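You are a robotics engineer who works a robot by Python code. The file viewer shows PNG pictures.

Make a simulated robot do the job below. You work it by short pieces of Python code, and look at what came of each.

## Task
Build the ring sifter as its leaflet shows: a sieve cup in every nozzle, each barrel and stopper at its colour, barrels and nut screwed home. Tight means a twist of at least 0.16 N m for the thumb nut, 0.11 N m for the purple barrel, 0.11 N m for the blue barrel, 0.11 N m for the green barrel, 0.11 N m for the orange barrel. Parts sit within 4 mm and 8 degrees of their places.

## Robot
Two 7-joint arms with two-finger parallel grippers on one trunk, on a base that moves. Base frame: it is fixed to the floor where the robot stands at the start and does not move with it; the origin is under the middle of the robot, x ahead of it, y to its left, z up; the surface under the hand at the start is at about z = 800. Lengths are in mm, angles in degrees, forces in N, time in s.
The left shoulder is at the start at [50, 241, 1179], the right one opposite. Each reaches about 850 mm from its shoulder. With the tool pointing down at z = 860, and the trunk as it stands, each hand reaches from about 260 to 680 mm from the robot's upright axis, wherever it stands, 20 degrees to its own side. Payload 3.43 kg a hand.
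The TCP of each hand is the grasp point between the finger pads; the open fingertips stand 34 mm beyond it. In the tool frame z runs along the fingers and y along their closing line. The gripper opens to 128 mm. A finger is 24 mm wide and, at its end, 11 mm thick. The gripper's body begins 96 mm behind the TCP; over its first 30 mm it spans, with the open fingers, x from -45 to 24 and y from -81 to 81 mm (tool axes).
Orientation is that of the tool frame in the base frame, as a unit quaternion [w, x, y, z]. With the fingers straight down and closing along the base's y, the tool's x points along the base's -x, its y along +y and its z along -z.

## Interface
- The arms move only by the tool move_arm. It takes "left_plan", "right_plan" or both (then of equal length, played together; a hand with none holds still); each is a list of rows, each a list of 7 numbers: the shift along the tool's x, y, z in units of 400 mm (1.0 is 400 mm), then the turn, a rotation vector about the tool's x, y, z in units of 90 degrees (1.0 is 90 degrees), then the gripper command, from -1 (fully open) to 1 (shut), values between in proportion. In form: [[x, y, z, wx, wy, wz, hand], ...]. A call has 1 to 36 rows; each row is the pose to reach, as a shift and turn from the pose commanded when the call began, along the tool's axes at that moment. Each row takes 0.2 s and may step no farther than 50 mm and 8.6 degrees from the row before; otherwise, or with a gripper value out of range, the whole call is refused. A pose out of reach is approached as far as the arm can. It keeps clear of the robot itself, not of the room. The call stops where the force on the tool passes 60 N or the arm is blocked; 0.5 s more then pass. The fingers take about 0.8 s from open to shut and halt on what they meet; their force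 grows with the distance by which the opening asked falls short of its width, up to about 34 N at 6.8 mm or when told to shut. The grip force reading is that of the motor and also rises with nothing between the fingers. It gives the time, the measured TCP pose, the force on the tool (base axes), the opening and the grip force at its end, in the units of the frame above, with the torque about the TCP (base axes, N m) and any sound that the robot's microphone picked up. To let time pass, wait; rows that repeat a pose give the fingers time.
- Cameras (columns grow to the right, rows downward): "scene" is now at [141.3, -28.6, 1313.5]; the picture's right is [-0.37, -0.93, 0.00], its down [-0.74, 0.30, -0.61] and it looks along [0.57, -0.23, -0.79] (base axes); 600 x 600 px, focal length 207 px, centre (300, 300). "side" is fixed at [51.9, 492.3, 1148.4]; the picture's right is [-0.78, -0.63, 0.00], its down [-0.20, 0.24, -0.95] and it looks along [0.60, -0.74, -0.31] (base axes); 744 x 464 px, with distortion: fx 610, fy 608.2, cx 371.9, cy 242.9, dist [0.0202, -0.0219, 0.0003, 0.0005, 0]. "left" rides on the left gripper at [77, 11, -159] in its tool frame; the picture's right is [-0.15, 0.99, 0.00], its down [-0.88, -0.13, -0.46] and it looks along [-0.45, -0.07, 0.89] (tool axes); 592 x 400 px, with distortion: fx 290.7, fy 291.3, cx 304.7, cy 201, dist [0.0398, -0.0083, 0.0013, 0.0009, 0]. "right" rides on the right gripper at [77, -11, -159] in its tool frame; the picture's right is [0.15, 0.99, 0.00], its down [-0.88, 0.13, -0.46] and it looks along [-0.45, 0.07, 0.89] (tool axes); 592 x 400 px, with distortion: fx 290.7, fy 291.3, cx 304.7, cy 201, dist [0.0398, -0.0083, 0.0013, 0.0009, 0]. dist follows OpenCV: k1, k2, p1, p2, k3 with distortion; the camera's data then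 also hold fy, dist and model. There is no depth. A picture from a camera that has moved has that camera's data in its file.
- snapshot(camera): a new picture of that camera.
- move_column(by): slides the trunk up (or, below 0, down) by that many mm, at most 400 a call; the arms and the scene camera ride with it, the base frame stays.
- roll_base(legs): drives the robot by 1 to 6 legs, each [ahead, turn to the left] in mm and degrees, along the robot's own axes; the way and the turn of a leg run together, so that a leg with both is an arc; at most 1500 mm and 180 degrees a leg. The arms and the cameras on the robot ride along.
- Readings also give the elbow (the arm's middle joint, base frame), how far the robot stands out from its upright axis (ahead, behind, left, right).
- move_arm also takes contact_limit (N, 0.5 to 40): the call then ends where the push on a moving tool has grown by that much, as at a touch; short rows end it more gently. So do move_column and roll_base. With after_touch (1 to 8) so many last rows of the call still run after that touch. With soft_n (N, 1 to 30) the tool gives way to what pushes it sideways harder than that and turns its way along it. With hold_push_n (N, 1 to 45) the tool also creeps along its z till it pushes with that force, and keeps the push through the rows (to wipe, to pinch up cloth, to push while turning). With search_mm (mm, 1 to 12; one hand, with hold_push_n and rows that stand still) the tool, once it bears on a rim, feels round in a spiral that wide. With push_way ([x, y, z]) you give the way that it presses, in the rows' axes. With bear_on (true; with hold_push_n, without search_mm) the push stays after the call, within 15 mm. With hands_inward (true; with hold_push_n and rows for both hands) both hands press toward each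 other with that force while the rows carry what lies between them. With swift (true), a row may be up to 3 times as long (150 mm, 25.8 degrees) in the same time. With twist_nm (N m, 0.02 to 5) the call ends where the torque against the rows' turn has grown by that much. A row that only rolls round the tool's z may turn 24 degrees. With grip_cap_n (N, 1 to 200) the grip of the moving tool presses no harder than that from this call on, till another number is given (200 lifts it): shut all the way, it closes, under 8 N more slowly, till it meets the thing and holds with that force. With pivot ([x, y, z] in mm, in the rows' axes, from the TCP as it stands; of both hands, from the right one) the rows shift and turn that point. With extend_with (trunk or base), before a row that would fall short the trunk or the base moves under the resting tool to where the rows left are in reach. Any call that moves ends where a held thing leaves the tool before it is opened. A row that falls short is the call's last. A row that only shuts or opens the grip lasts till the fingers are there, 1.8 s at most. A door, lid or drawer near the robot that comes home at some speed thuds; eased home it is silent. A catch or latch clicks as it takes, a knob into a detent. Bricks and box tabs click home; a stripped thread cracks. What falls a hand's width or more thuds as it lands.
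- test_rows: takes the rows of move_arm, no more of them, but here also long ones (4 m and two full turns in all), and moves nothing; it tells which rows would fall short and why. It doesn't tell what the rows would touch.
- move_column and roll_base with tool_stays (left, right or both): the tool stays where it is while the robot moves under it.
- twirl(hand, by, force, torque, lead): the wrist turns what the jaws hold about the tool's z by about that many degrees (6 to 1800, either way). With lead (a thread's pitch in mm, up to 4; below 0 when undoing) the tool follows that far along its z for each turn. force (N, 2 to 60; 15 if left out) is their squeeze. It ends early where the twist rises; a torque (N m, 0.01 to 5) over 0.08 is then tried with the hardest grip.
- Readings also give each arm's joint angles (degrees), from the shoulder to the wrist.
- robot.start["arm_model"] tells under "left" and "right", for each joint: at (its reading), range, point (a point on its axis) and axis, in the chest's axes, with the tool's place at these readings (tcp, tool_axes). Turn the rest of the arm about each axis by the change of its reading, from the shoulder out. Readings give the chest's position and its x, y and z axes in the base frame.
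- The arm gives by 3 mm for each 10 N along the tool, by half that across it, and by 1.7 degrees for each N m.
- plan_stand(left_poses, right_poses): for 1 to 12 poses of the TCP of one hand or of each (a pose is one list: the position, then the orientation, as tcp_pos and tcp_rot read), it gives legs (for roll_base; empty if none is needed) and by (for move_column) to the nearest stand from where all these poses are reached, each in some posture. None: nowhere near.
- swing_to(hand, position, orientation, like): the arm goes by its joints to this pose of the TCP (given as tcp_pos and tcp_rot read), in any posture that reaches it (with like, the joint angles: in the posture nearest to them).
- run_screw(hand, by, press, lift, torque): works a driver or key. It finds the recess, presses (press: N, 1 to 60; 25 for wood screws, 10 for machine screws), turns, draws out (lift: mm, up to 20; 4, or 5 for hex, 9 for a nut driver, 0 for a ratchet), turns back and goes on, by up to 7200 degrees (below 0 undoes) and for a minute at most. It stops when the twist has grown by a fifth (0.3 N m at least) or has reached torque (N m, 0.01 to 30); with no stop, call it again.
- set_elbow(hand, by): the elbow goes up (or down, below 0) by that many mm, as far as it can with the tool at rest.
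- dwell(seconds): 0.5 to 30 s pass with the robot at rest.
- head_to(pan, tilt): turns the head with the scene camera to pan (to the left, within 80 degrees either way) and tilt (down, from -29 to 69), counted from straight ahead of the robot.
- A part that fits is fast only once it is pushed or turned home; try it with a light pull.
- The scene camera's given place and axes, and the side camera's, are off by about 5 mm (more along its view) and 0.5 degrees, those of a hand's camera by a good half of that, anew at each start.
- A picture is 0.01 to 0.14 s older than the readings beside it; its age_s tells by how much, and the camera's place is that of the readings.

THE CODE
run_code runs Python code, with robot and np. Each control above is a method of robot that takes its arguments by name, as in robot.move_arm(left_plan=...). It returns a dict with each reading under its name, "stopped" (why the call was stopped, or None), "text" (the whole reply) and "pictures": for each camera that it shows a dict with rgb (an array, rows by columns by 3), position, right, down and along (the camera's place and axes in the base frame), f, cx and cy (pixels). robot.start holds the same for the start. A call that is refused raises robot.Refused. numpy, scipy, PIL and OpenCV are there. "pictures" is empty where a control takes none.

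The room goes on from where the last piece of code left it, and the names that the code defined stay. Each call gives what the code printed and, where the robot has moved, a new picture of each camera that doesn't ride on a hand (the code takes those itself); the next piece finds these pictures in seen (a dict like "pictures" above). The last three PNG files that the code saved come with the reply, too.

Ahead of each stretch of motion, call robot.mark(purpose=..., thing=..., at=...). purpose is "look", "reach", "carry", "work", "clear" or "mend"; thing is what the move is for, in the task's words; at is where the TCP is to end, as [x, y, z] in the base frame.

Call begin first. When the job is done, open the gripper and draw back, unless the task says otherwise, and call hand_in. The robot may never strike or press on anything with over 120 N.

Request:
begin()

```text
The code runs in /workdir/runs/start0.
time_s: 0.0
left_tcp_pos: [438.6, 37.5, 1099.2]
left_tcp_rot: [0.0, 0.0, 1.0, 0.0]
left_contact_force: [0.0, -0.1, 0.2]
left_wrist_torque: [-0.02, 0.04, -0.04]
left_gripper_width: 128.0
left_finger_force: 0.1
left_joint angles: [111.3, 17.4, -89.2, 88.3, -69.8, 97.6, -107.6]
left_elbow: [330.9, 317.3, 1288.5]
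right_tcp_pos: [307.9, -207.7, 1113.7]
right_tcp_rot: [0.0, 0.0, 1.0, 0.0]
right_contact_force: [-0.8, -0.4, -0.4]
right_wrist_torque: [-0.01, 0.0, -0.02]
right_gripper_width: 128.2
right_finger_force: 0.1
right_joint angles: [97.1, 51.1, -59.7, 126.2, -63.3, 115.2, -97.7]
right_elbow: [254.3, -471.2, 1214.8]
trunk travel left (down, up): [-350.0, 51.0]
robot x, y, heading: [-1.5, -1.8, 0.2]
stands out: [484.0, 280.0, 372.0, 540.0]
chest position: [-0.5, 0.9, 1179.2]
chest axes: [[1.0, 0.0, 0.0], [0.0, 1.0, 0.0], [0.0, 0.0, 1.0]]
head pan, tilt: [-21.9, 52.5]
at 0 s; pictures: scene, side
```

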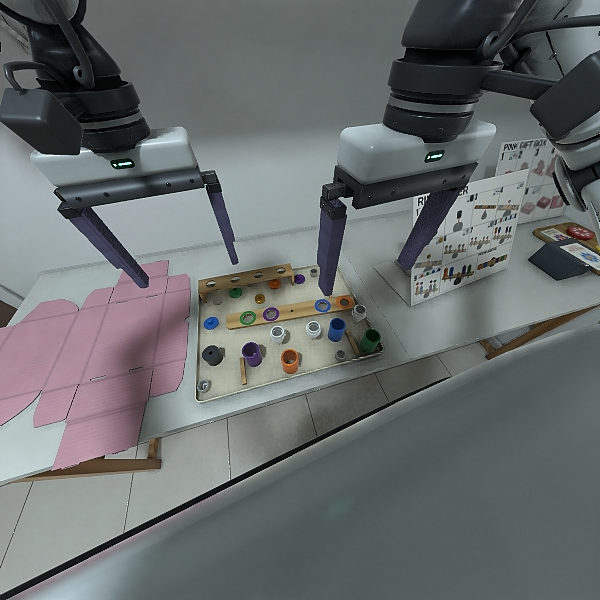

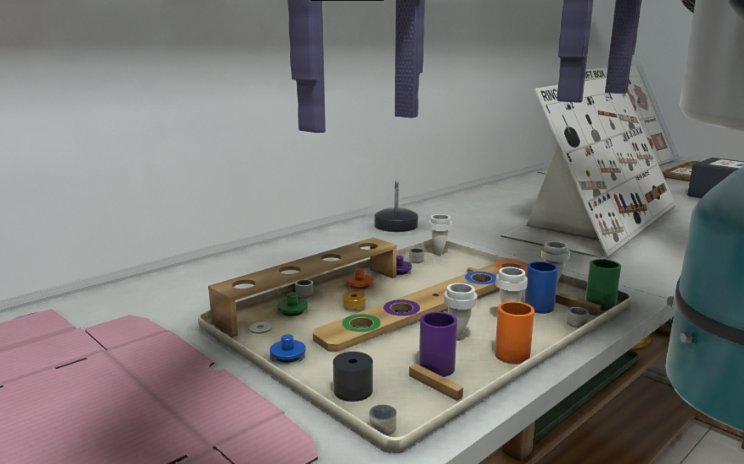

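```python
from PIL import Image
import cv2, json
print(robot.start.keys())
P={}
for c in ['scene','side','left','right']:
    r=robot.snapshot(camera=c)
    P[c]=r['pictures'][c]
    print(c,{k:v for k,v in P[c].items() if k!='rgb'})
def save(p,name,box=None,s=1):
    im=Image.fromarray(p['rgb'] if isinstance(p,dict) else p)
    if box: im=im.crop(box)
    im=im.resize((int(im.width*s),int(im.height*s)),Image.LANCZOS)
    im.save(name)
save(P['left'],'l.png',s=2)
save(P['right'],'r.png',s=2)
save(P['scene'],'s.png',box=(180,150,560,420),s=4)
print(robot.start['arm_model'])
```

```text
dict_keys(['stopped', 'text', 'time_s', 'left_tcp_pos', 'left_tcp_rot', 'left_contact_force', 'left_wrist_torque', 'left_gripper_width', 'left_finger_force', 'left_joint angles', 'left_elbow', 'right_tcp_pos', 'right_tcp_rot', 'right_contact_force', 'right_wrist_torque', 'right_gripper_width', 'right_finger_force', 'right_joint angles', 'right_elbow', 'trunk travel left (down, up)', 'robot x, y, heading', 'stands out', 'chest position', 'chest axes', 'head pan, tilt', 'pictures', 'arm_model'])
scene {'position': array([ 141.3,  -28.6, 1313.5]), 'right': array([-0.3724, -0.9281,  0.    ]), 'down': array([-0.736 ,  0.2954, -0.6091]), 'along': array([ 0.5653, -0.2269, -0.7931]), 'f': 206.6, 'cx': 300.0, 'cy': 300.0, 'age_s': 0.02}
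side {'position': array([  51.9,  492.3, 1148.4]), 'right': array([-0.7768, -0.6298,  0.    ]), 'down': array([-0.1975,  0.2436, -0.9495]), 'along': array([ 0.598 , -0.7376, -0.3136]), 'f': 610.0, 'cx': 371.9, 'cy': 242.9, 'fy': 608.2, 'dist': array([ 0.0202, -0.0219,  0.0003,  0.0005,  0.    ]), 'model': 'radial', 'age_s': 0.04}
left {'position': array([ 362.8,   49.7, 1258.1]), 'right': array([ 1.455e-01,  9.894e-01, -6.000e-04]), 'down': array([ 0.8809, -0.1293,  0.4555]), 'along': array([ 0.4506, -0.0668, -0.8903]), 'f': 290.7, 'cx': 304.7, 'cy': 201.0, 'fy': 291.3, 'dist': array([ 0.0398, -0.0083,  0.0013,  0.0009,  0.    ]), 'model': 'radial', 'age_s': 0.041}
right {'position': array([ 229.9, -220.5, 1272.8]), 'right': array([-1.464e-01,  9.892e-01,  8.000e-04]), 'down': array([0.8801, 0.1299, 0.4568]), 'along': array([ 0.4518,  0.0677, -0.8896]), 'f': 290.7, 'cx': 304.7, 'cy': 201.0, 'fy': 291.3, 'dist': array([ 0.0398, -0.0083,  0.0013,  0.0009,  0.    ]), 'model': 'radial', 'age_s': 0.042}
{'left': {'at': [111.29, 17.43, -89.17, 88.28, -69.78, 97.61, -107.62], 'range': [[-66.0, 170.0], [-23.0, 147.0], [-147.0, 147.0], [2.0, 144.0], [-164.0, 164.0], [-115.0, 115.0], [-172.0, 172.0]], 'point': [[50.0, 176.8, 0.0], [50.0, 241.2, 0.0], [132.7, 269.0, 32.2], [331.1, 314.9, 109.8], [377.5, 230.8, 129.4], [438.8, 38.1, 156.4], [438.8, 38.1, 101.4]], 'axis': [[0.0, -1.0, 0.0], [-0.363, 0.0, 0.9318], [-0.889, -0.2995, -0.3464], [0.367, -0.0138, -0.9301], [-0.3004, 0.9446, -0.1326], [0.953, 0.3031, 0.0], [0.0, 0.0001, 1.0]], 'slides': [False, False, False, False, False, False, False], 'tcp': [438.8, 38.1, -79.6], 'tool_axes': [[-1.0, -0.0003, 0.0], [-0.0003, 1.0, -0.0001], [0.0, -0.0001, -1.0]]}, 'right': {'at': [97.07, 51.14, -59.7, 126.16, -63.3, 115.16, -97.69], 'range':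 [[-66.0, 170.0], [-23.0, 147.0], [-147.0, 147.0], [2.0, 144.0], [-164.0, 164.0], [-115.0, 115.0], [-172.0, 172.0]], 'point': [[50.0, -176.7, 0.0], [50.0, -241.1, 0.0], [107.9, -313.6, 7.2], [255.1, -471.7, 35.6], [283.9, -391.8, 84.6], [308.7, -208.8, 171.4], [308.7, -208.8, 116.4]], 'axis': [[0.0, -1.0, 0.0], [0.123, 0.0, -0.9924], [0.6226, -0.7787, 0.0772], [-0.4961, -0.3165, 0.8085], [0.1212, 0.8968, 0.4254], [-0.991, 0.1339, 0.0001], [0.0, 0.0003, -1.0]], 'slides': [False, False, False, False, False, False, False], 'tcp': [308.7, -208.8, -64.6], 'tool_axes': [[-1.0, 0.0001, 0.0], [0.0001, 1.0, 0.0003], [0.0, 0.0003, -1.0]]}}
at 0 s; pictures: l.png, r.png, s.png
```

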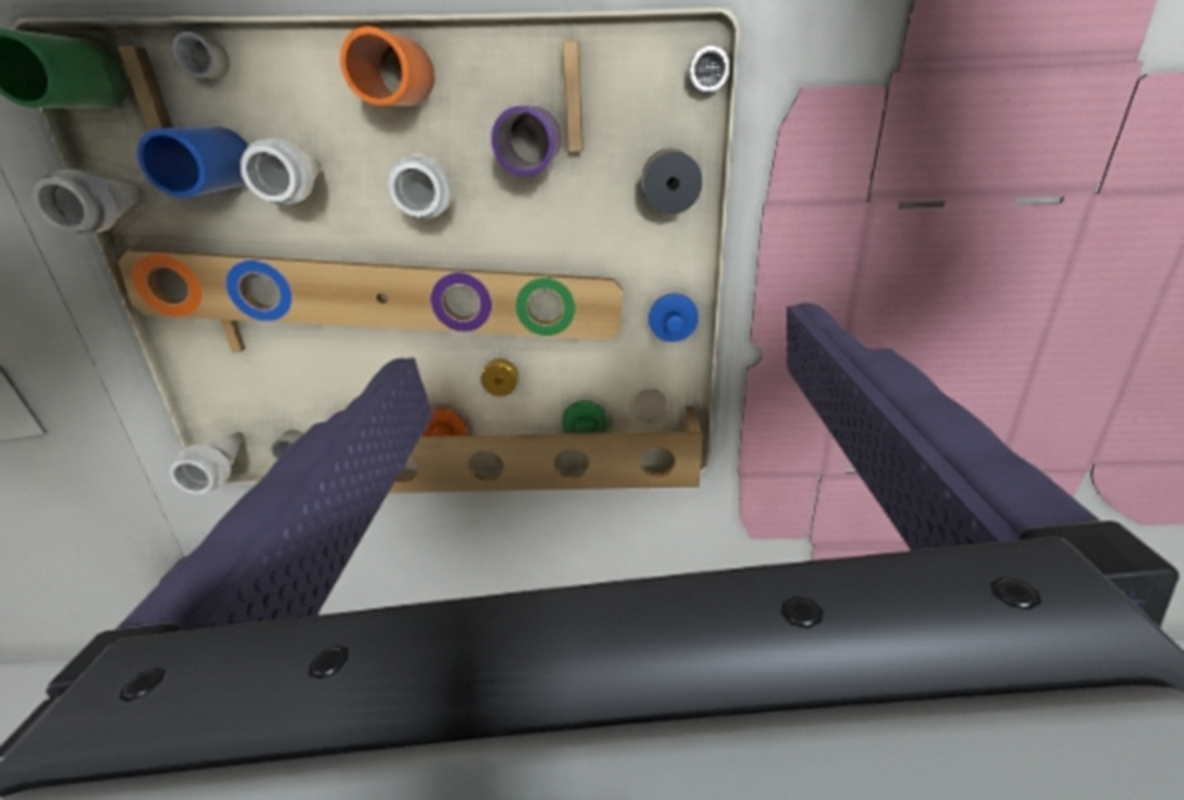

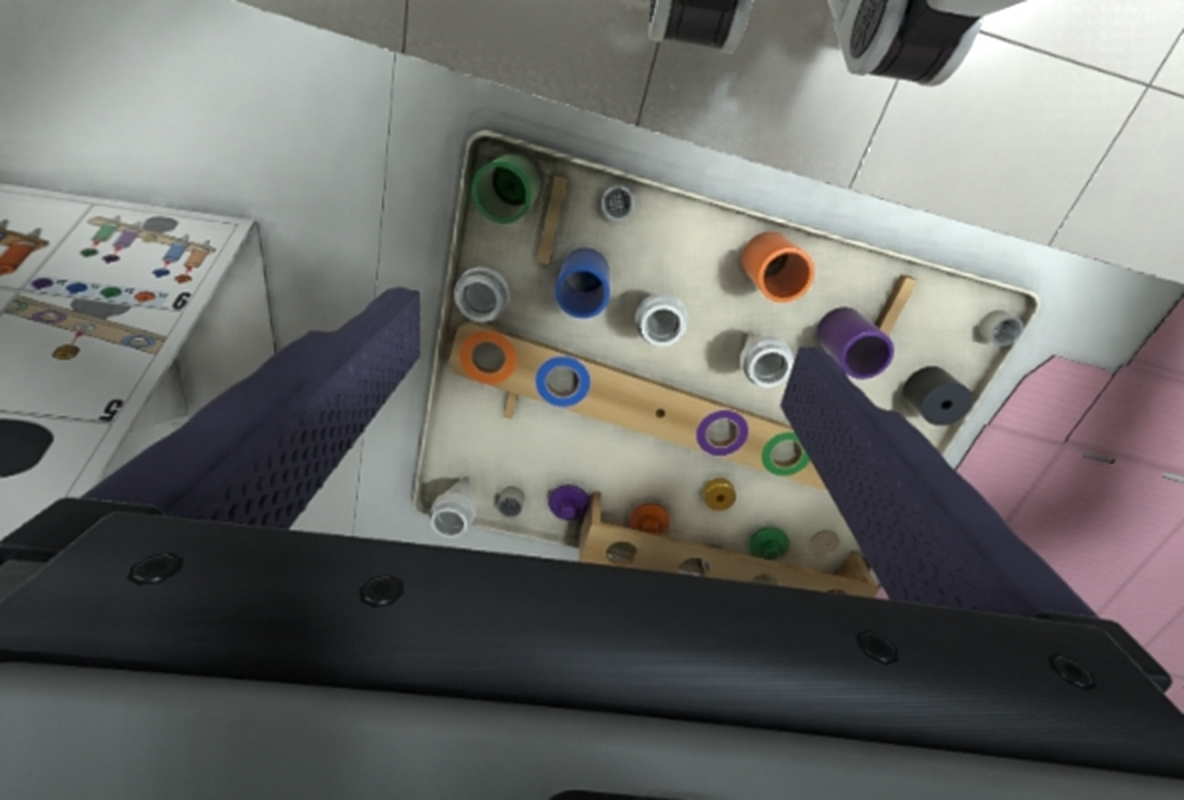

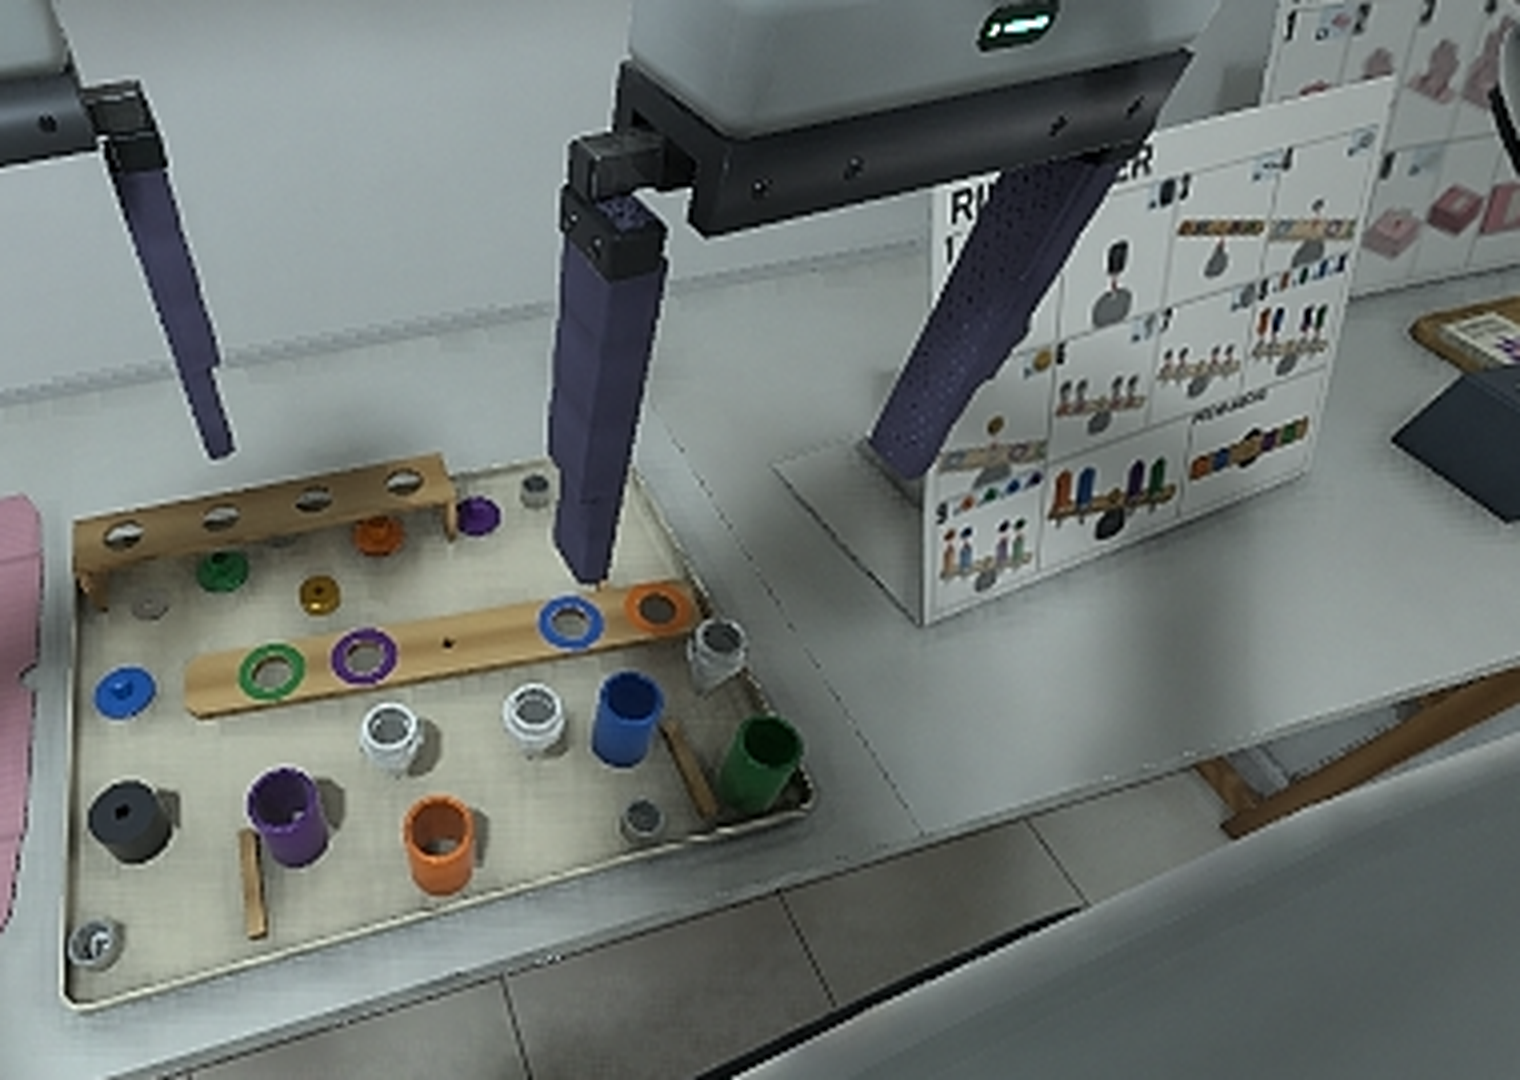

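```python
save(P['side'],'a.png',box=(180,160,460,464),s=4.5)
save(P['side'],'b.png',box=(400,160,680,420),s=4.5)
save(P['side'],'c.png',box=(500,40,744,280),s=5)
```

```text
at 0 s; pictures: a.png, b.png, c.png
```

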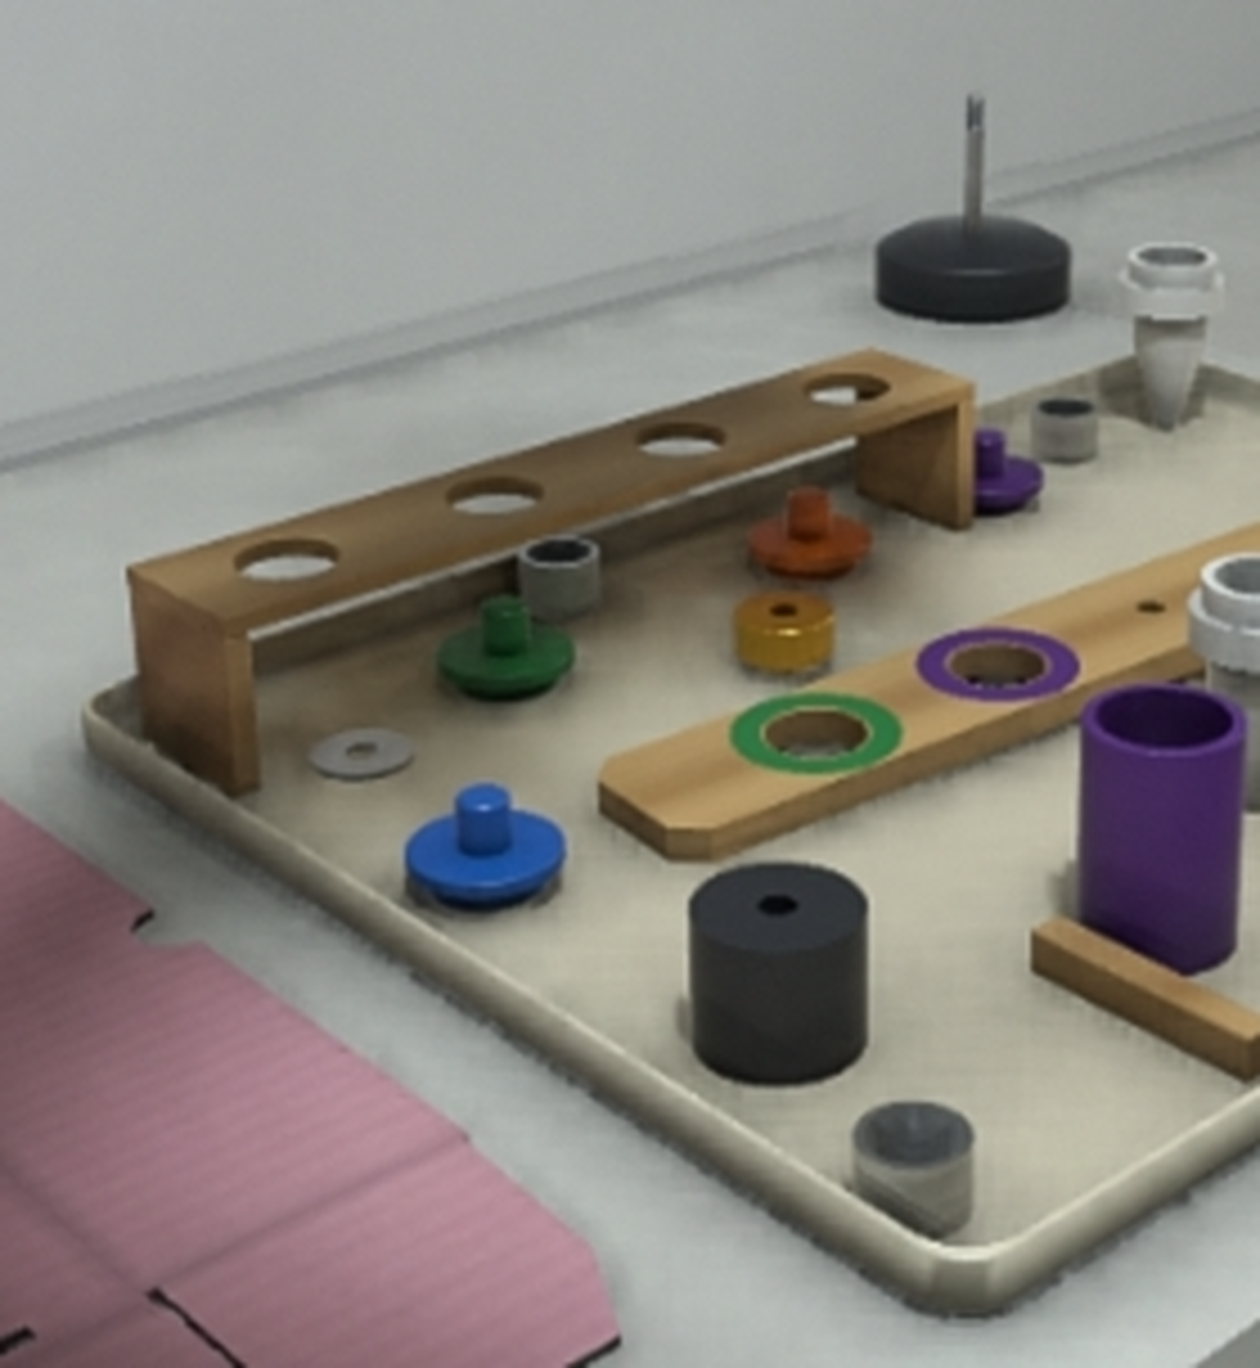

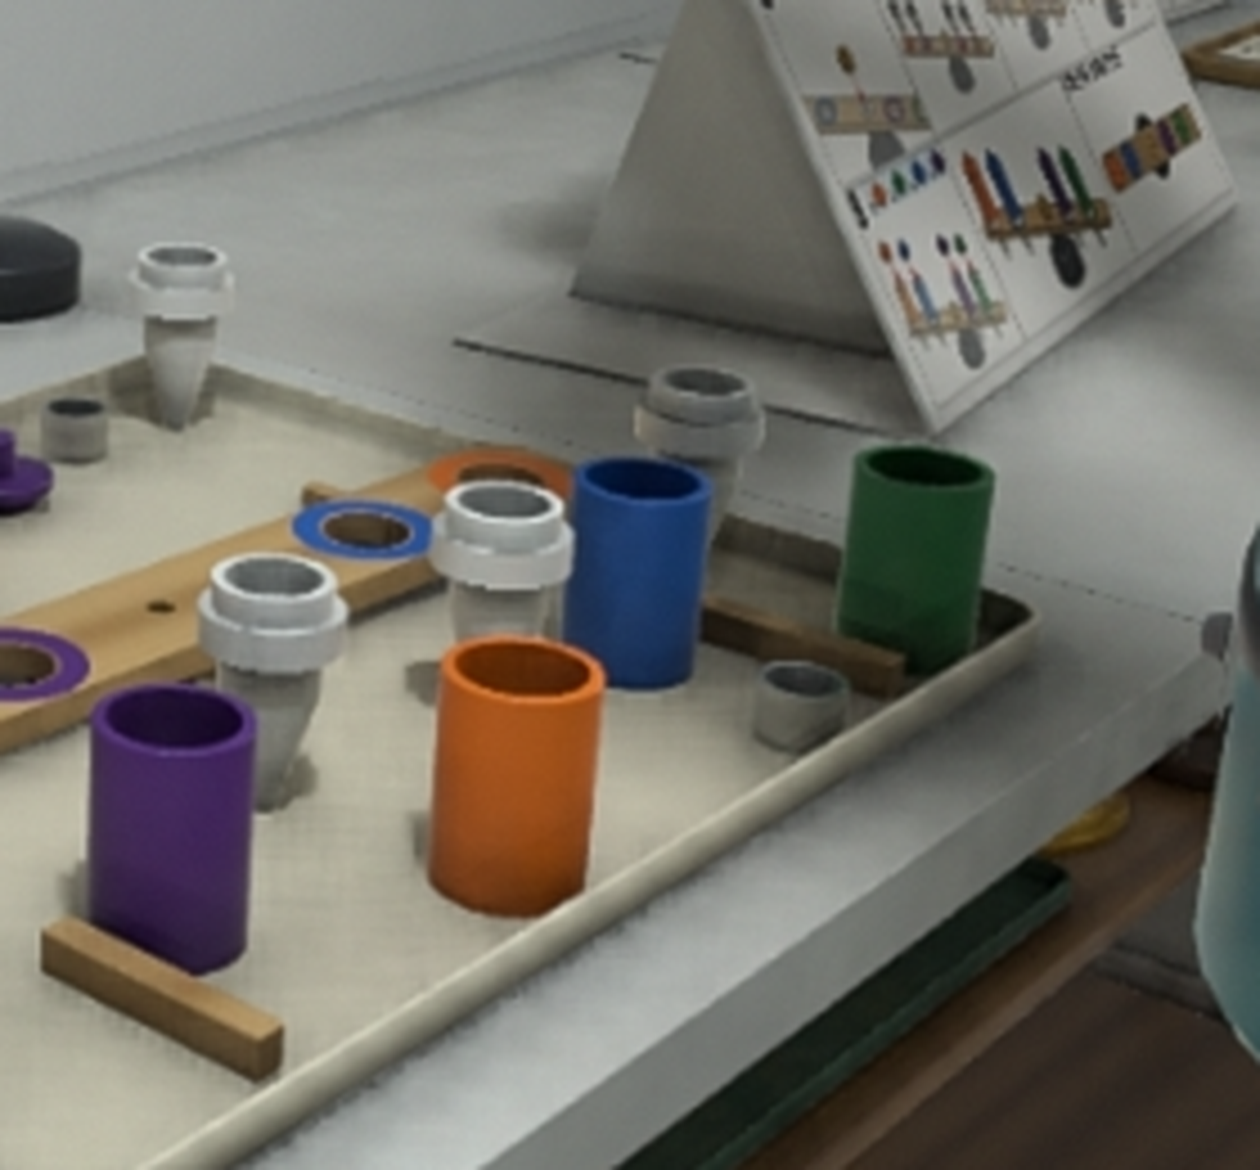

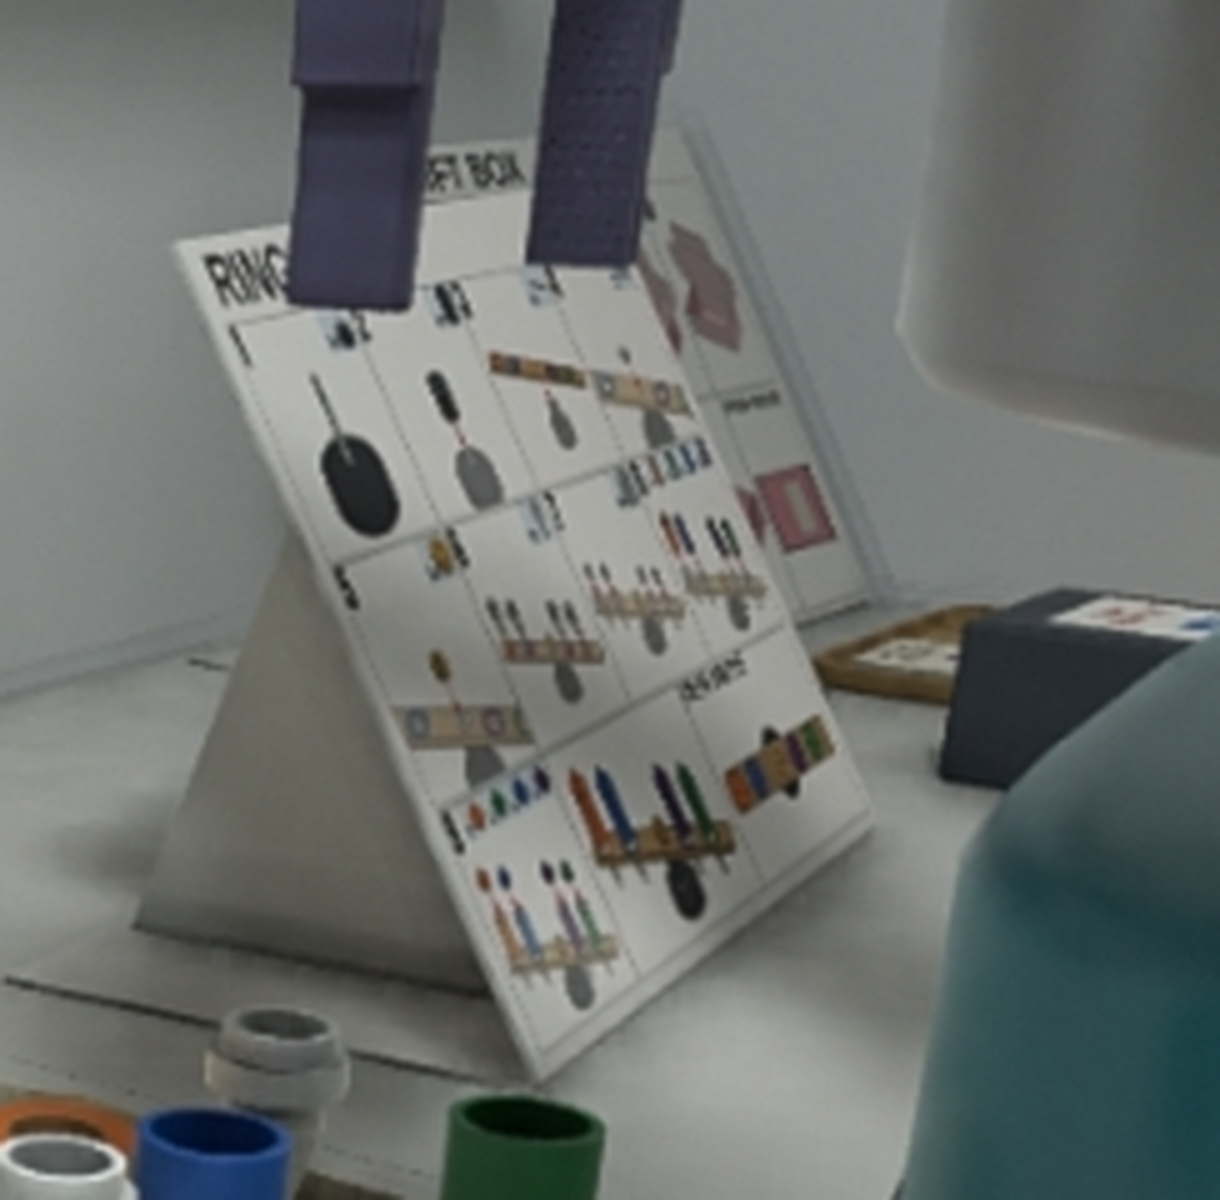

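```python
from scipy.spatial.transform import Rotation as R
def Kd(p):
    K=np.array([[p['f'],0,p['cx']],[0,p.get('fy',p['f']),p['cy']],[0,0,1.]])
    return K,np.array(p.get('dist',np.zeros(5)),float)
def Rc(p):
    M=np.array([p['right'],p['down'],p['along']],float)
    u,s,vt=np.linalg.svd(M); return u@vt
def ray(p,uv):
    K,d=Kd(p)
    n=cv2.undistortPoints(np.array([[uv]],float),K,d)[0,0]
    v=Rc(p).T@np.array([n[0],n[1],1.]); return np.array(p['position'],float),v/np.linalg.norm(v)
def proj(p,X):
    K,d=Kd(p); X=np.atleast_2d(np.array(X,float))
    Y=(X-p['position'])@Rc(p).T
    return cv2.projectPoints(Y,np.zeros(3),np.zeros(3),K,d)[0][:,0]
def onz(p,uv,z):
    o,v=ray(p,uv); return o+v*(z-o[2])/v[2]
def tri(*obs):
    A=np.zeros((3,3));b=np.zeros(3);rs=[]
    for p,uv in obs:
        o,v=ray(p,uv);M=np.eye(3)-np.outer(v,v);A+=M;b+=M@o;rs.append((o,M))
    X=np.linalg.solve(A,b)
    return X,[round(float(np.linalg.norm(M@(X-o))),1) for o,M in rs]
np.set_printoptions(precision=1,suppress=True)
def A(x,y): return (180+x/4.5-0.5,160+y/4.5-0.5)
def B(x,y): return (400+x/4.5-0.5,160+y/4.5-0.5)
def H(x,y): return (x/2-0.5,y/2-0.5)
def S(x,y): return (180+x/4-0.5,150+y/4-0.5)
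pts={
'spacer_top':(A(777,905),H(673,183),H(946,404),S(122,812)),
'barhole':(A(1151,606),H(382,298),H(660,412),S(447,644)),
'bar_green':(A(816,733),H(546,306),H(786,453),S(272,671)),
'bar_purple':(A(998,664),H(461,301),H(722,432),S(364,655)),
'bar_blue':(B(366,530),H(259,290),H(563,381),S(571,622)),
'bar_orange':(B(500,480),H(167,285),H(488,357),S(657,608)),
'nut':(A(784,610),H(499,380),H(720,497),S(319,592)),
'washer':(A(362,749),H(650,405),H(824,543),S(150,605)),
'purple_top':(B(174,716),H(525,141),H(869,356),S(284,800)),
'orange_top':(B(523,667),H(379,66),H(786,276),S(439,829)),
'blue_top':(B(642,480),H(170,162),H(583,292),S(632,696)),
'green_top':(B(924,468),H(12,68),H(503,192),S(768,741)),
'noz1':(B(273,575),H(416,186),H(769,366),S(390,723)),
'noz2':(B(504,500),H(270,171),H(660,324),S(533,705)),
'noz3':(B(702,382),H(60,202),H(479,298),S(719,637)),
'noz4':(B(182,256),H(191,474),H(450,521),None),
'cupA':(A(913,1135),H(709,68),H(1008,329),S(97,943)),
'cupB':(B(802,680),H(190,52),H(617,204),S(644,817)),
'cupC':(B(74,410),None,H(510,503),S(536,485)),
'stop_blue':(A(483,797),H(675,323),None,S(120,690)),
}
for k,v in pts.items():
    obs=[(P[c],uv) for c,uv in zip(['side','left','right','scene'],v) if uv is not None]
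    print(k,*tri(*obs),'| hands+side',tri(*obs[:-1])[0])
print('foot',onz(P['side'],A(974,297),800), onz(P['side'],A(974,297),790))
for k,(a,b) in {'LL':((500+540/5,40+1080/5),S(925,625)),'LR':((500+875/5,40+828/5),S(1310,475)),'UL':((500+175/5,40+243/5),S(932,178))}.items():
    print(k,tri((P['side'],a),(P['scene'],b)))
```

```text
spacer_top [409.8  87.3 845.3] [3.4, 6.5, 3.6, 8.9] | hands+side [411.2  83.5 844.2]
barhole [ 461.4 -138.6  828.2] [5.0, 5.7, 5.0, 8.3] | hands+side [ 462.  -142.7  827.1]
bar_green [487.3 -17.5 824.8] [3.8, 4.8, 4.8, 8.4] | hands+side [488.2 -21.2 823.4]
bar_purple [473.7 -80.6 827.1] [4.2, 4.6, 4.9, 8.1] | hands+side [474.2 -84.3 825.5]
bar_blue [ 443.  -226.2  830.5] [5.3, 4.8, 4.2, 6.6] | hands+side [ 443.  -229.7  829.3]
bar_orange [ 429.7 -289.4  832. ] [5.9, 5.0, 4.1, 6.6] | hands+side [ 429.7 -293.1  830.7]
nut [540.5 -66.4 829.8] [3.8, 5.1, 5.2, 8.6] | hands+side [541.8 -70.4 828.5]
washer [588.3  53.4 816. ] [2.9, 5.8, 4.8, 10.1] | hands+side [590.3  49.3 814.5]
purple_top [369.3  -3.3 869.7] [4.4, 6.3, 2.4, 6.3] | hands+side [370.3  -6.1 869.5]
orange_top [319.8 -79.7 868.4] [5.9, 6.0, 3.1, 6.0] | hands+side [320.3 -82.6 868.2]
blue_top [ 352.5 -220.   870.1] [5.6, 5.0, 3.2, 5.5] | hands+side [ 352.2 -222.8  869.4]
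green_top [ 294.2 -281.1  870. ] [6.3, 5.9, 2.8, 5.7] | hands+side [ 293.6 -284.2  869.4]
noz1 [386.2 -74.8 877.8] [4.4, 4.0, 4.9, 6.7] | hands+side [386.2 -78.  876.7]
noz2 [ 365.8 -160.   877.3] [5.7, 4.4, 5.3, 7.4] | hands+side [ 365.6 -163.7  876.3]
noz3 [ 365.5 -290.1  878.8] [5.8, 4.5, 4.3, 6.7] | hands+side [ 364.9 -293.8  877.7]
noz4 [ 563.4 -307.9  879.8] [3.2, 4.9, 3.0] | hands+side [ 563.3 -305.5  882.1]
cupA [346.5 117.5 828. ] [2.6, 7.3, 2.5, 6.8] | hands+side [348.  114.7 827.6]
cupB [ 294.6 -204.   829.2] [5.3, 5.1, 2.1, 6.1] | hands+side [ 294.7 -207.   828.8]
cupC [ 574.  -258.8  833.4] [2.3, 6.5, 8.4] | hands+side [ 573.1 -263.8  831.9]
stop_blue [507.9  81.8 838.8] [1.9, 8.7, 9.0] | hands+side [514.7  75.5 835.1]
foot [ 748.9 -443.5  800. ] [ 768.9 -470.4  790. ]
LL (array([ 345.3, -463.2,  822. ]), [5.2, 5.2])
LR (array([ 349.3, -876. ,  820.3]), [7.0, 7.0])
UL (array([ 487.7, -450.4, 1081. ]), [7.0, 7.0])
at 0 s; pictures: none, as the robot has not moved
```

```python
from scipy.spatial.transform import Slerp
def q2R(q): return R.from_quat([q[1],q[2],q[3],q[0]])
def R2q(r):
    x,y,z,w=r.as_quat(); return [w,x,y,z]
DOWN=q2R([0,0,1,0])
def ori(yaw=0,tilt=0,roll=0):
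    # yaw about base z, tilt: fingers lean toward the yawed +x
    return R.from_euler('z',yaw,degrees=True)*R.from_euler('y',-tilt,degrees=True)*R.from_euler('x',roll,degrees=True)*DOWN
last=robot.start
def meas(h,r=None):
    r=r or last
    return np.array(r[h+'_tcp_pos'],float),q2R(r[h+'_tcp_rot'])
CMD={h:list(meas(h))+[-1.0] for h in ['left','right']}
def gw(w): return float(np.clip(1-2*w/128.,-1,1))
def dense(h,wps,vmax,wmax,blend,acc):
    p0,r0,g0=CMD[h]
    Pn=[p0];Rn=[r0];Gn=[g0];Vn=[]
    for w in wps:
        Pn.append(np.array(w[0],float) if w[0] is not None else Pn[-1])
        Rn.append(w[1] if len(w)>1 and w[1] is not None else Rn[-1])
        Gn.append(w[2] if len(w)>2 and w[2] is not None else Gn[-1])
        Vn.append(w[3] if len(w)>3 else vmax)
    T=[0]
    for i in range(len(Pn)-1):
        T.append(T[-1]+max(np.linalg.norm(Pn[i+1]-Pn[i])/Vn[i],np.degrees((Rn[i].inv()*Rn[i+1]).magnitude())/wmax,abs(Gn[i+1]-Gn[i])/0.6,0.3))
    T=np.array(T);dt=0.02
    wl=int(blend/dt)
    t=np.arange(-wl,int(T[-1]/dt)+wl+2)*dt; tc=np.clip(t,0,T[-1])
    X=np.c_[[np.interp(tc,T,np.array(Pn)[:,k]) for k in range(3)]].T
    Q=Slerp(T,R.concatenate(Rn))(tc).as_quat()
    for i in range(1,len(Q)):
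        if Q[i]@Q[i-1]<0: Q[i]*=-1
    Y=np.c_[X,Q,np.interp(tc,T,Gn)]
    ker=np.ones(wl)/wl
    Y=np.array([np.convolve(Y[:,k],ker,'valid') for k in range(8)]).T
    s=int(wl/2); Y=Y[1:-1]
    n=int(np.ceil((len(Y)-1)*dt))
    idx=np.linspace(0,len(Y)-1,n+1)[1:].round().astype(int)
    out=[(Y[i,:3],R.from_quat(Y[i,3:7]),Y[i,7]) for i in idx]
    out[-1]=(Pn[-1],Rn[-1],Gn[-1])
    return out
def torows(h,poses):
    p0,r0,_=CMD[h]
    return [[*map(float,r0.inv().apply(p-p0)/400),*map(float,(r0.inv()*r).as_rotvec(degrees=True)/90),float(np.clip(g,-1,1))] for p,r,g in poses]
def show(r,hs=('left','right')):
    print('t',r['time_s'],'stopped:',r['stopped'])
    for h in hs:
        p,q=meas(h,r); e=(q*DOWN.inv()).as_euler('ZYX',degrees=True)
        print(' ',h,p,'yaw/tilt/roll',e*[1,-1,1],'F',r[h+'_contact_force'],'T',r[h+'_wrist_torque'],'w',r[h+'_gripper_width'],'gf',r[h+'_finger_force'],'\n      J',r[h+'_joint angles'],'cmd-meas',CMD[h][0]-p)
    for l in r['text'].split('\n'):
        if not l.startswith(('left_','right_','time_s','trunk tr','robot x','stands out','chest','head pan')) and l.strip(): print('  >',l)
def play(pl,verbose=True,**kw):
    global last
    n=max(len(v) for v in pl.values())
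    pl={h:v+[v[-1]]*(n-len(v)) for h,v in pl.items()}
    for i in range(0,n,36):
        ch={h:v[i:i+36] for h,v in pl.items()}
        r=robot.move_arm(**{h+'_plan':torows(h,v) for h,v in ch.items()},**kw); last=r
        for h,v in ch.items():
            if r['stopped'] or 'hold_push_n' in kw or 'soft_n' in kw: CMD[h]=list(meas(h))+[v[-1][2]]
            else: CMD[h]=list(v[-1])
        if r['stopped']: break
    if verbose: show(r,tuple(pl))
    return r
def go(left=None,right=None,vmax=42,wmax=7.8,blend=1.5,verbose=True,**kw):
    pl={h:dense(h,w,vmax,wmax,blend,0) for h,w in (('left',left),('right',right)) if w}
    return play(pl,verbose,**kw)
def test(h,wps):
    poses=dense(h,wps,45,8,1,0)
    if len(poses)>36: poses=[poses[i] for i in np.linspace(0,len(poses)-1,36).round().astype(int)]
    r=robot.test_rows(**{h+'_plan':torows(h,poses)}); print(r['text']); return r
SH={}
def snap(c,name=None):
    r=robot.snapshot(camera=c); p=r['pictures'][c]; p['cam']=c
    if c in('left','right'): p['tcp']=meas(c)
    if name: SH[name]=p
    return p
for c in P:
    P[c]['cam']=c; SH[c+'0']=P[c]
    if c in('left','right'): P[c]['tcp']=meas(c)
r=test('right',[((300,-640,1070),ori(0,40))])
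print(robot.snapshot(camera='side').keys())
for n,uv in {'tableA':(0,485),'tableB':(200,425),'tableC':(450,350),'wallA':(40,272),'wallB':(300,228),'trayNL':(196,404),'trayNR':(384,352),'trayFL':(198,280),'trayFR':(338,266)}.items():
    print(n,onz(P['scene'],uv,812))
print(proj(P['scene'],[[729,-417,820]]))
```

```text
right hand would fall short: row 8, 9, 10, 11 (row 8: joint 7 at its end (1 is at the shoulder); short by 22.0 mm and 2.0 degrees; another posture of the arm reaches the last pose; with extend_with the robot looks for a place from which the rows are in reach)
dict_keys(['stopped', 'text', 'taken', 'pictures'])
tableA [308.8 490.4 812. ]
tableB [270.9 144.5 812. ]
tableC [ 203.6 -470.7  812. ]
wallA [941.5 607.4 812. ]
wallB [ 850.9 -313.4  812. ]
trayNL [315.6 148.8 812. ]
trayNR [ 262.4 -309.4  812. ]
trayFL [701.8 109.9 812. ]
trayFR [ 588.6 -351.6  812. ]
[[336.  237.2]]
at 0 s; pictures: scene, side
```

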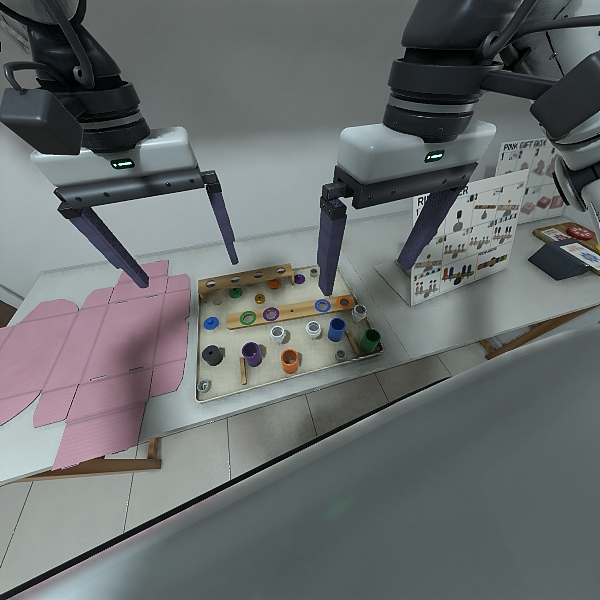

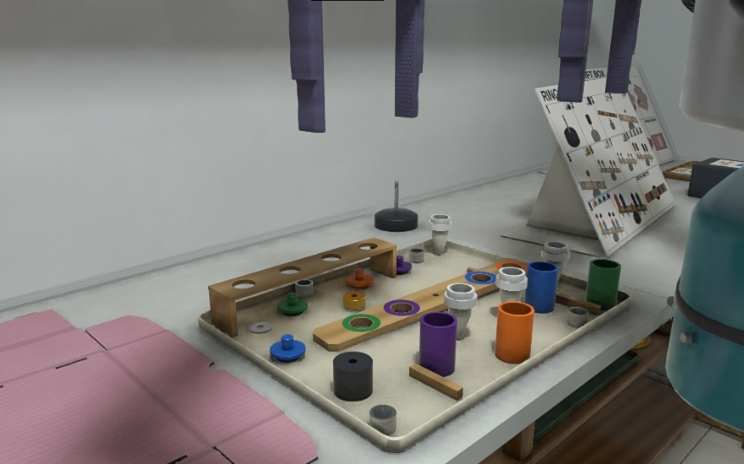

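```python
MOUNT={}
for h in ['left','right']:
    p,q=P[h]['tcp']
    MOUNT[h]=(q.inv().apply(P[h]['position']-p), Rc(P[h])@q.as_matrix())
    print(h,MOUNT[h][0],np.round(MOUNT[h][1],4).tolist())
def vcam(h,p,q):
    c=dict(P[h]); c['position']=np.array(p)+q.apply(MOUNT[h][0]); M=MOUNT[h][1]@q.as_matrix().T
    c['right'],c['down'],c['along']=M; return c
LF=[[345,-463,818],[349,-876,818],[490,-876,1081],[488,-455,1081]]
for p,y,t in [((310,-560,1070),-25,42),((300,-600,1060),-20,42),((320,-520,1070),-35,42),((310,-600,1040),-20,46)]:
    print(p,y,t,proj(vcam('right',p,ori(y,t)),LF).tolist())
    test('right',[(p,ori(y,t))])
```

```text
left [  75.8   12.2 -158.9] [[-0.1455, 0.9894, 0.0006], [-0.8808, -0.1293, -0.4555], [-0.4506, -0.0668, 0.8902]]
right [  78.   -12.8 -159.1] [[0.1464, 0.9892, -0.0008], [-0.88, 0.1299, -0.4568], [-0.4518, 0.0676, 0.8896]]
(310, -560, 1070) -25 42 [[448.98293650543985, -53.20276016636657], [115.45488201128674, 45.99931196982254], [142.3827869810576, 257.88823757770666], [460.958798950961, 272.1542121127557]]
every row is in reach
(300, -600, 1060) -20 42 [[491.07729511973815, -32.00063807511077], [124.20076444040569, 36.740031338088386], [145.11682227551145, 263.4970802737309], [484.74042011226385, 287.0540680618386]]
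every row is in reach
(320, -520, 1070) -35 42 [[404.98260166846353, -65.65974327683853], [131.20952774778445, 77.67574770493044], [164.44964058149128, 263.7458511531029], [450.2901723037657, 267.31186091914003]]
every row is in reach
(310, -600, 1040) -20 46 [[512.6719082405549, -49.59211948466486], [107.89783029898152, 24.405995162909505], [140.07120676143558, 263.5709032155719], [487.7961730942387, 298.54761023600537]]
every row is in reach
at 0 s; pictures: scene, side
```

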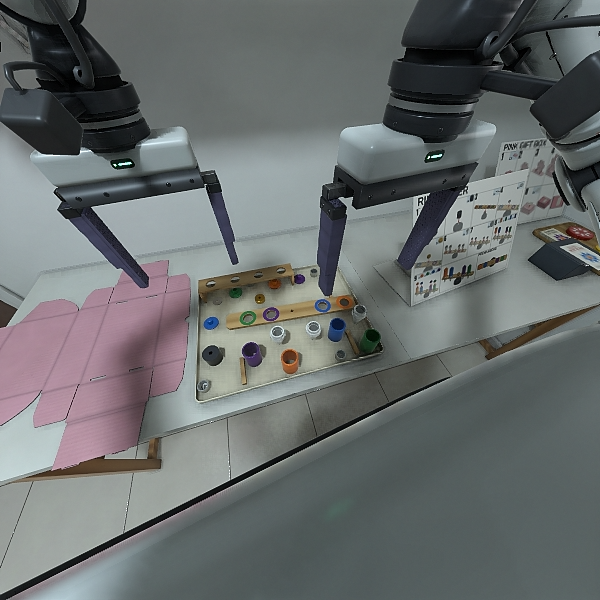

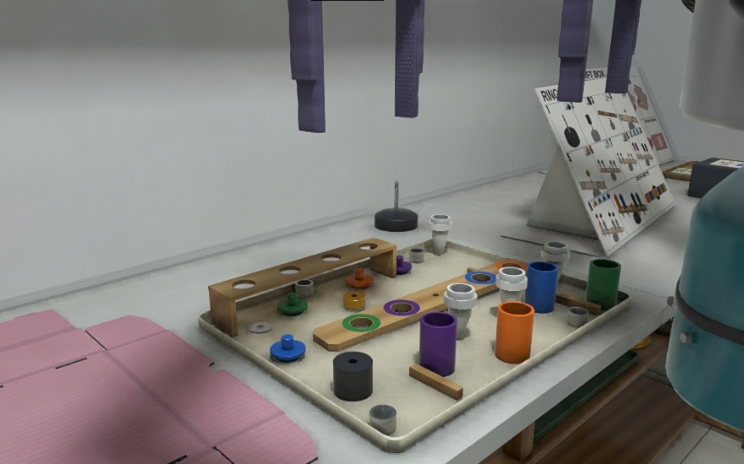

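```python
robot.mark(purpose='look',thing='leaflet',at=[300,-595,1062])
r=go(right=[((300,-595,1062),ori(-20,39))])
p=snap('right','leaf1')
save(np.rot90(p['rgb'],2).copy(),'a.png',s=3)
snap('scene','scene1');snap('side','side1')
q=meas('right'); print(q[1].inv().apply(p['position']-q[0]), np.round(Rc(p)@q[1].as_matrix(),4).tolist(), r['right_tcp_rot'])
```

```text
t 2.8 stopped: None
  right [ 299.2 -596.4 1061.4] yaw/tilt/roll [-19.9  38.8   0.1] F [-0.6, 1.4, 0.2] T [-0.01, -0.01, 0.02] w 128.2 gf 0.1 
      J [97.5, 127.8, -80.1, 121.9, -94.9, 68.2, -165.4] cmd-meas [0.8 1.4 0.6]
  > right joints allow a turn about the tool's z of: [340.0, 0.0]
[  76.2  -12.7 -159.3] [[0.1463, 0.9892, -0.0011], [-0.8812, 0.1298, -0.4546], [-0.4496, 0.0675, 0.8907]] [0.327, 0.163, 0.929, -0.057]
at 3 s; pictures: scene, side, a.png
```

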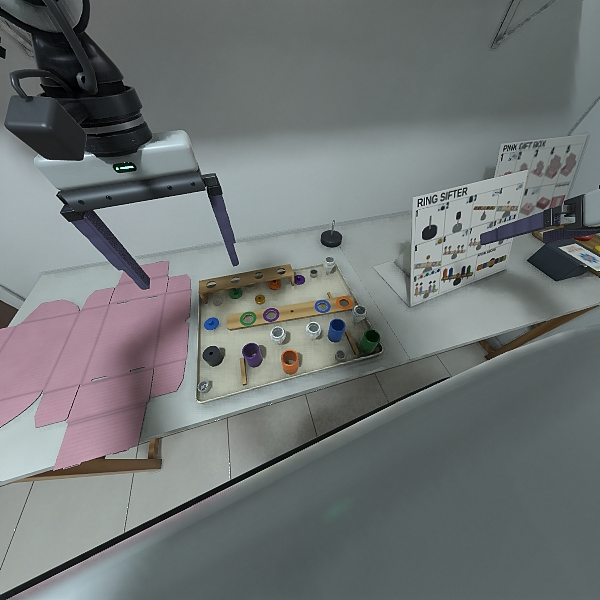

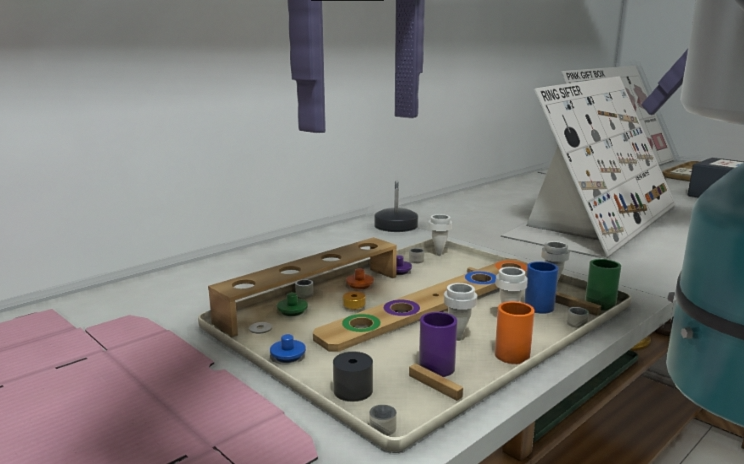

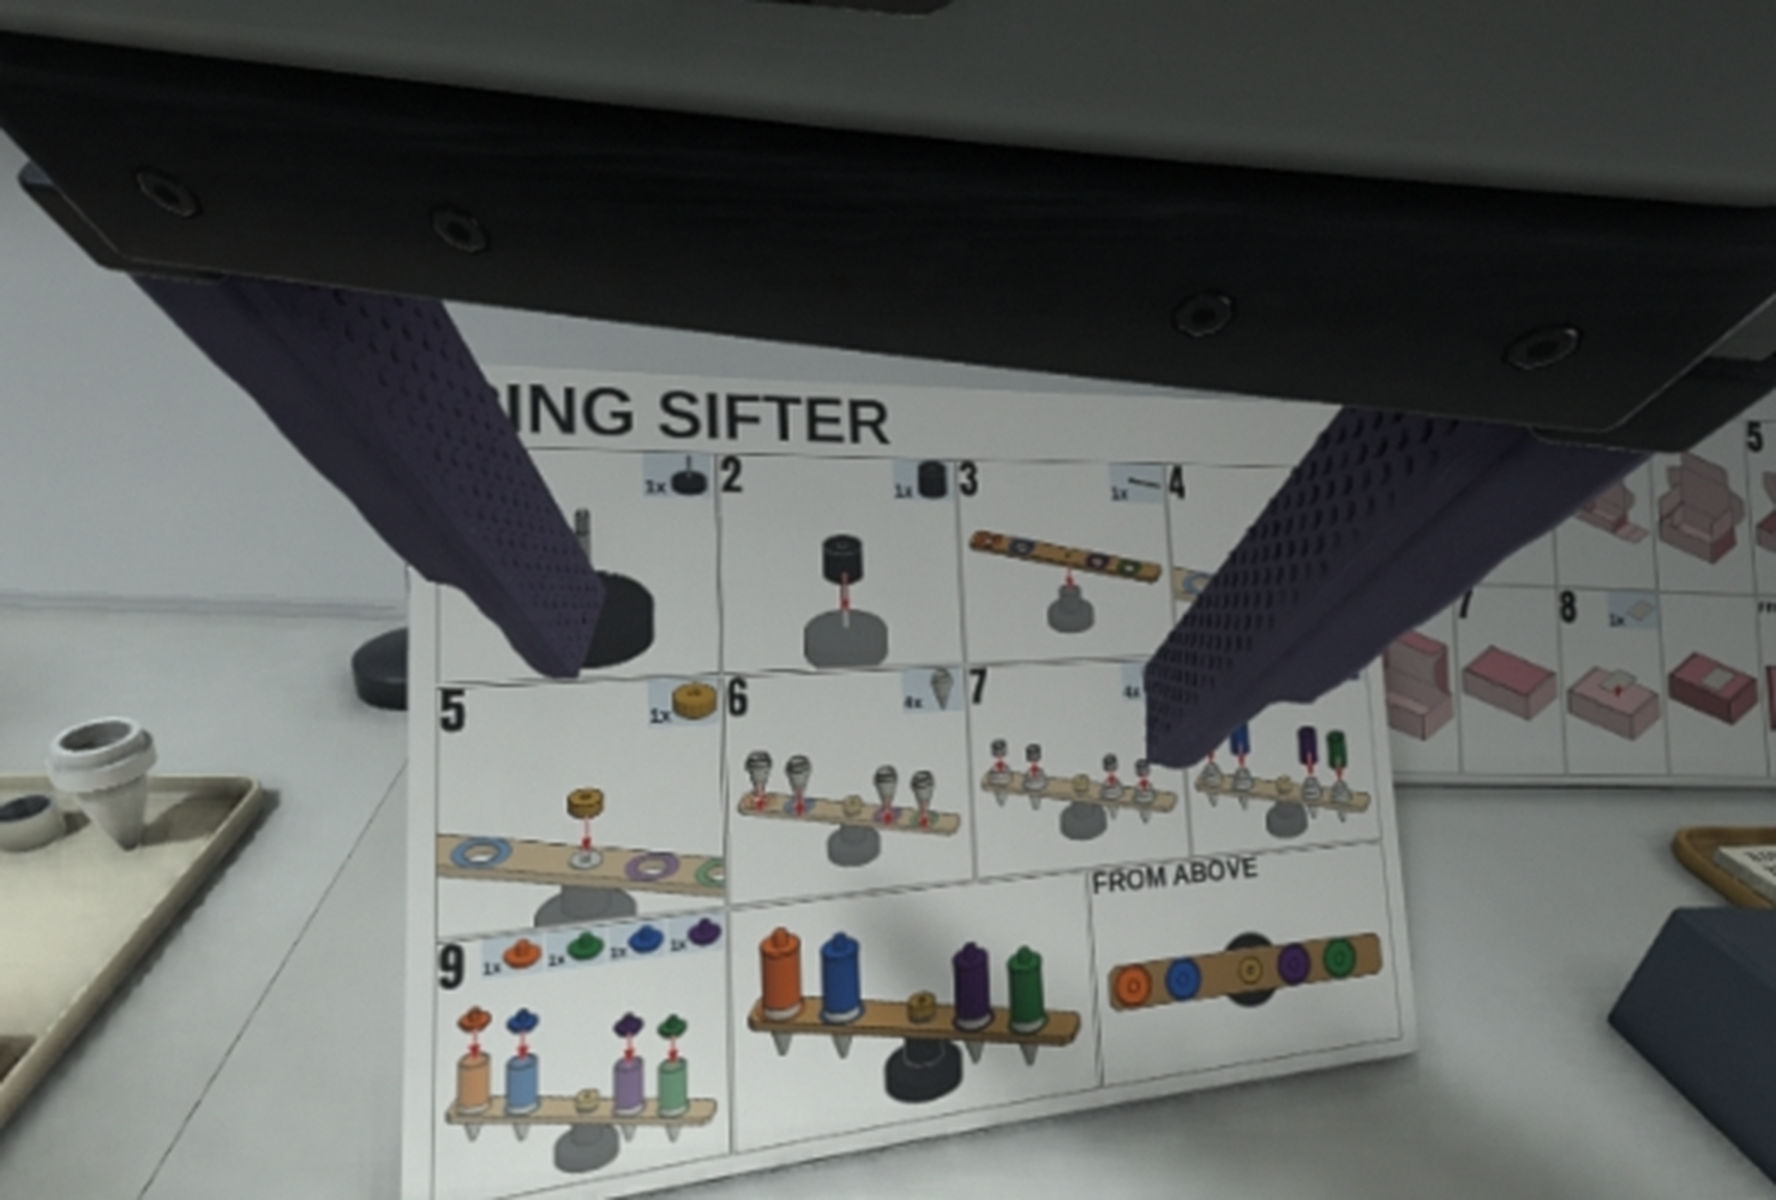

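```python
def avg(c,name=None,n=6):
    ps=[snap(c) for _ in range(n)]
    p=ps[-1]; p['rgb']=np.mean([x['rgb'] for x in ps],0).round().astype(np.uint8)
    if name: SH[name]=p
    return p
p=avg('right','leaf1')
im=np.rot90(p['rgb'],2).copy()
im2=np.clip(im.astype(float)*1.5,0,255).astype(np.uint8)
save(im2,'a.png',box=(235,215,470,370),s=7)
save(im2,'b.png',box=(130,140,400,400),s=5)
p=avg('scene','scene1')
save(p,'c.png',box=(180,200,420,420),s=6)
```

```text
at 3 s; pictures: a.png, b.png, c.png
```

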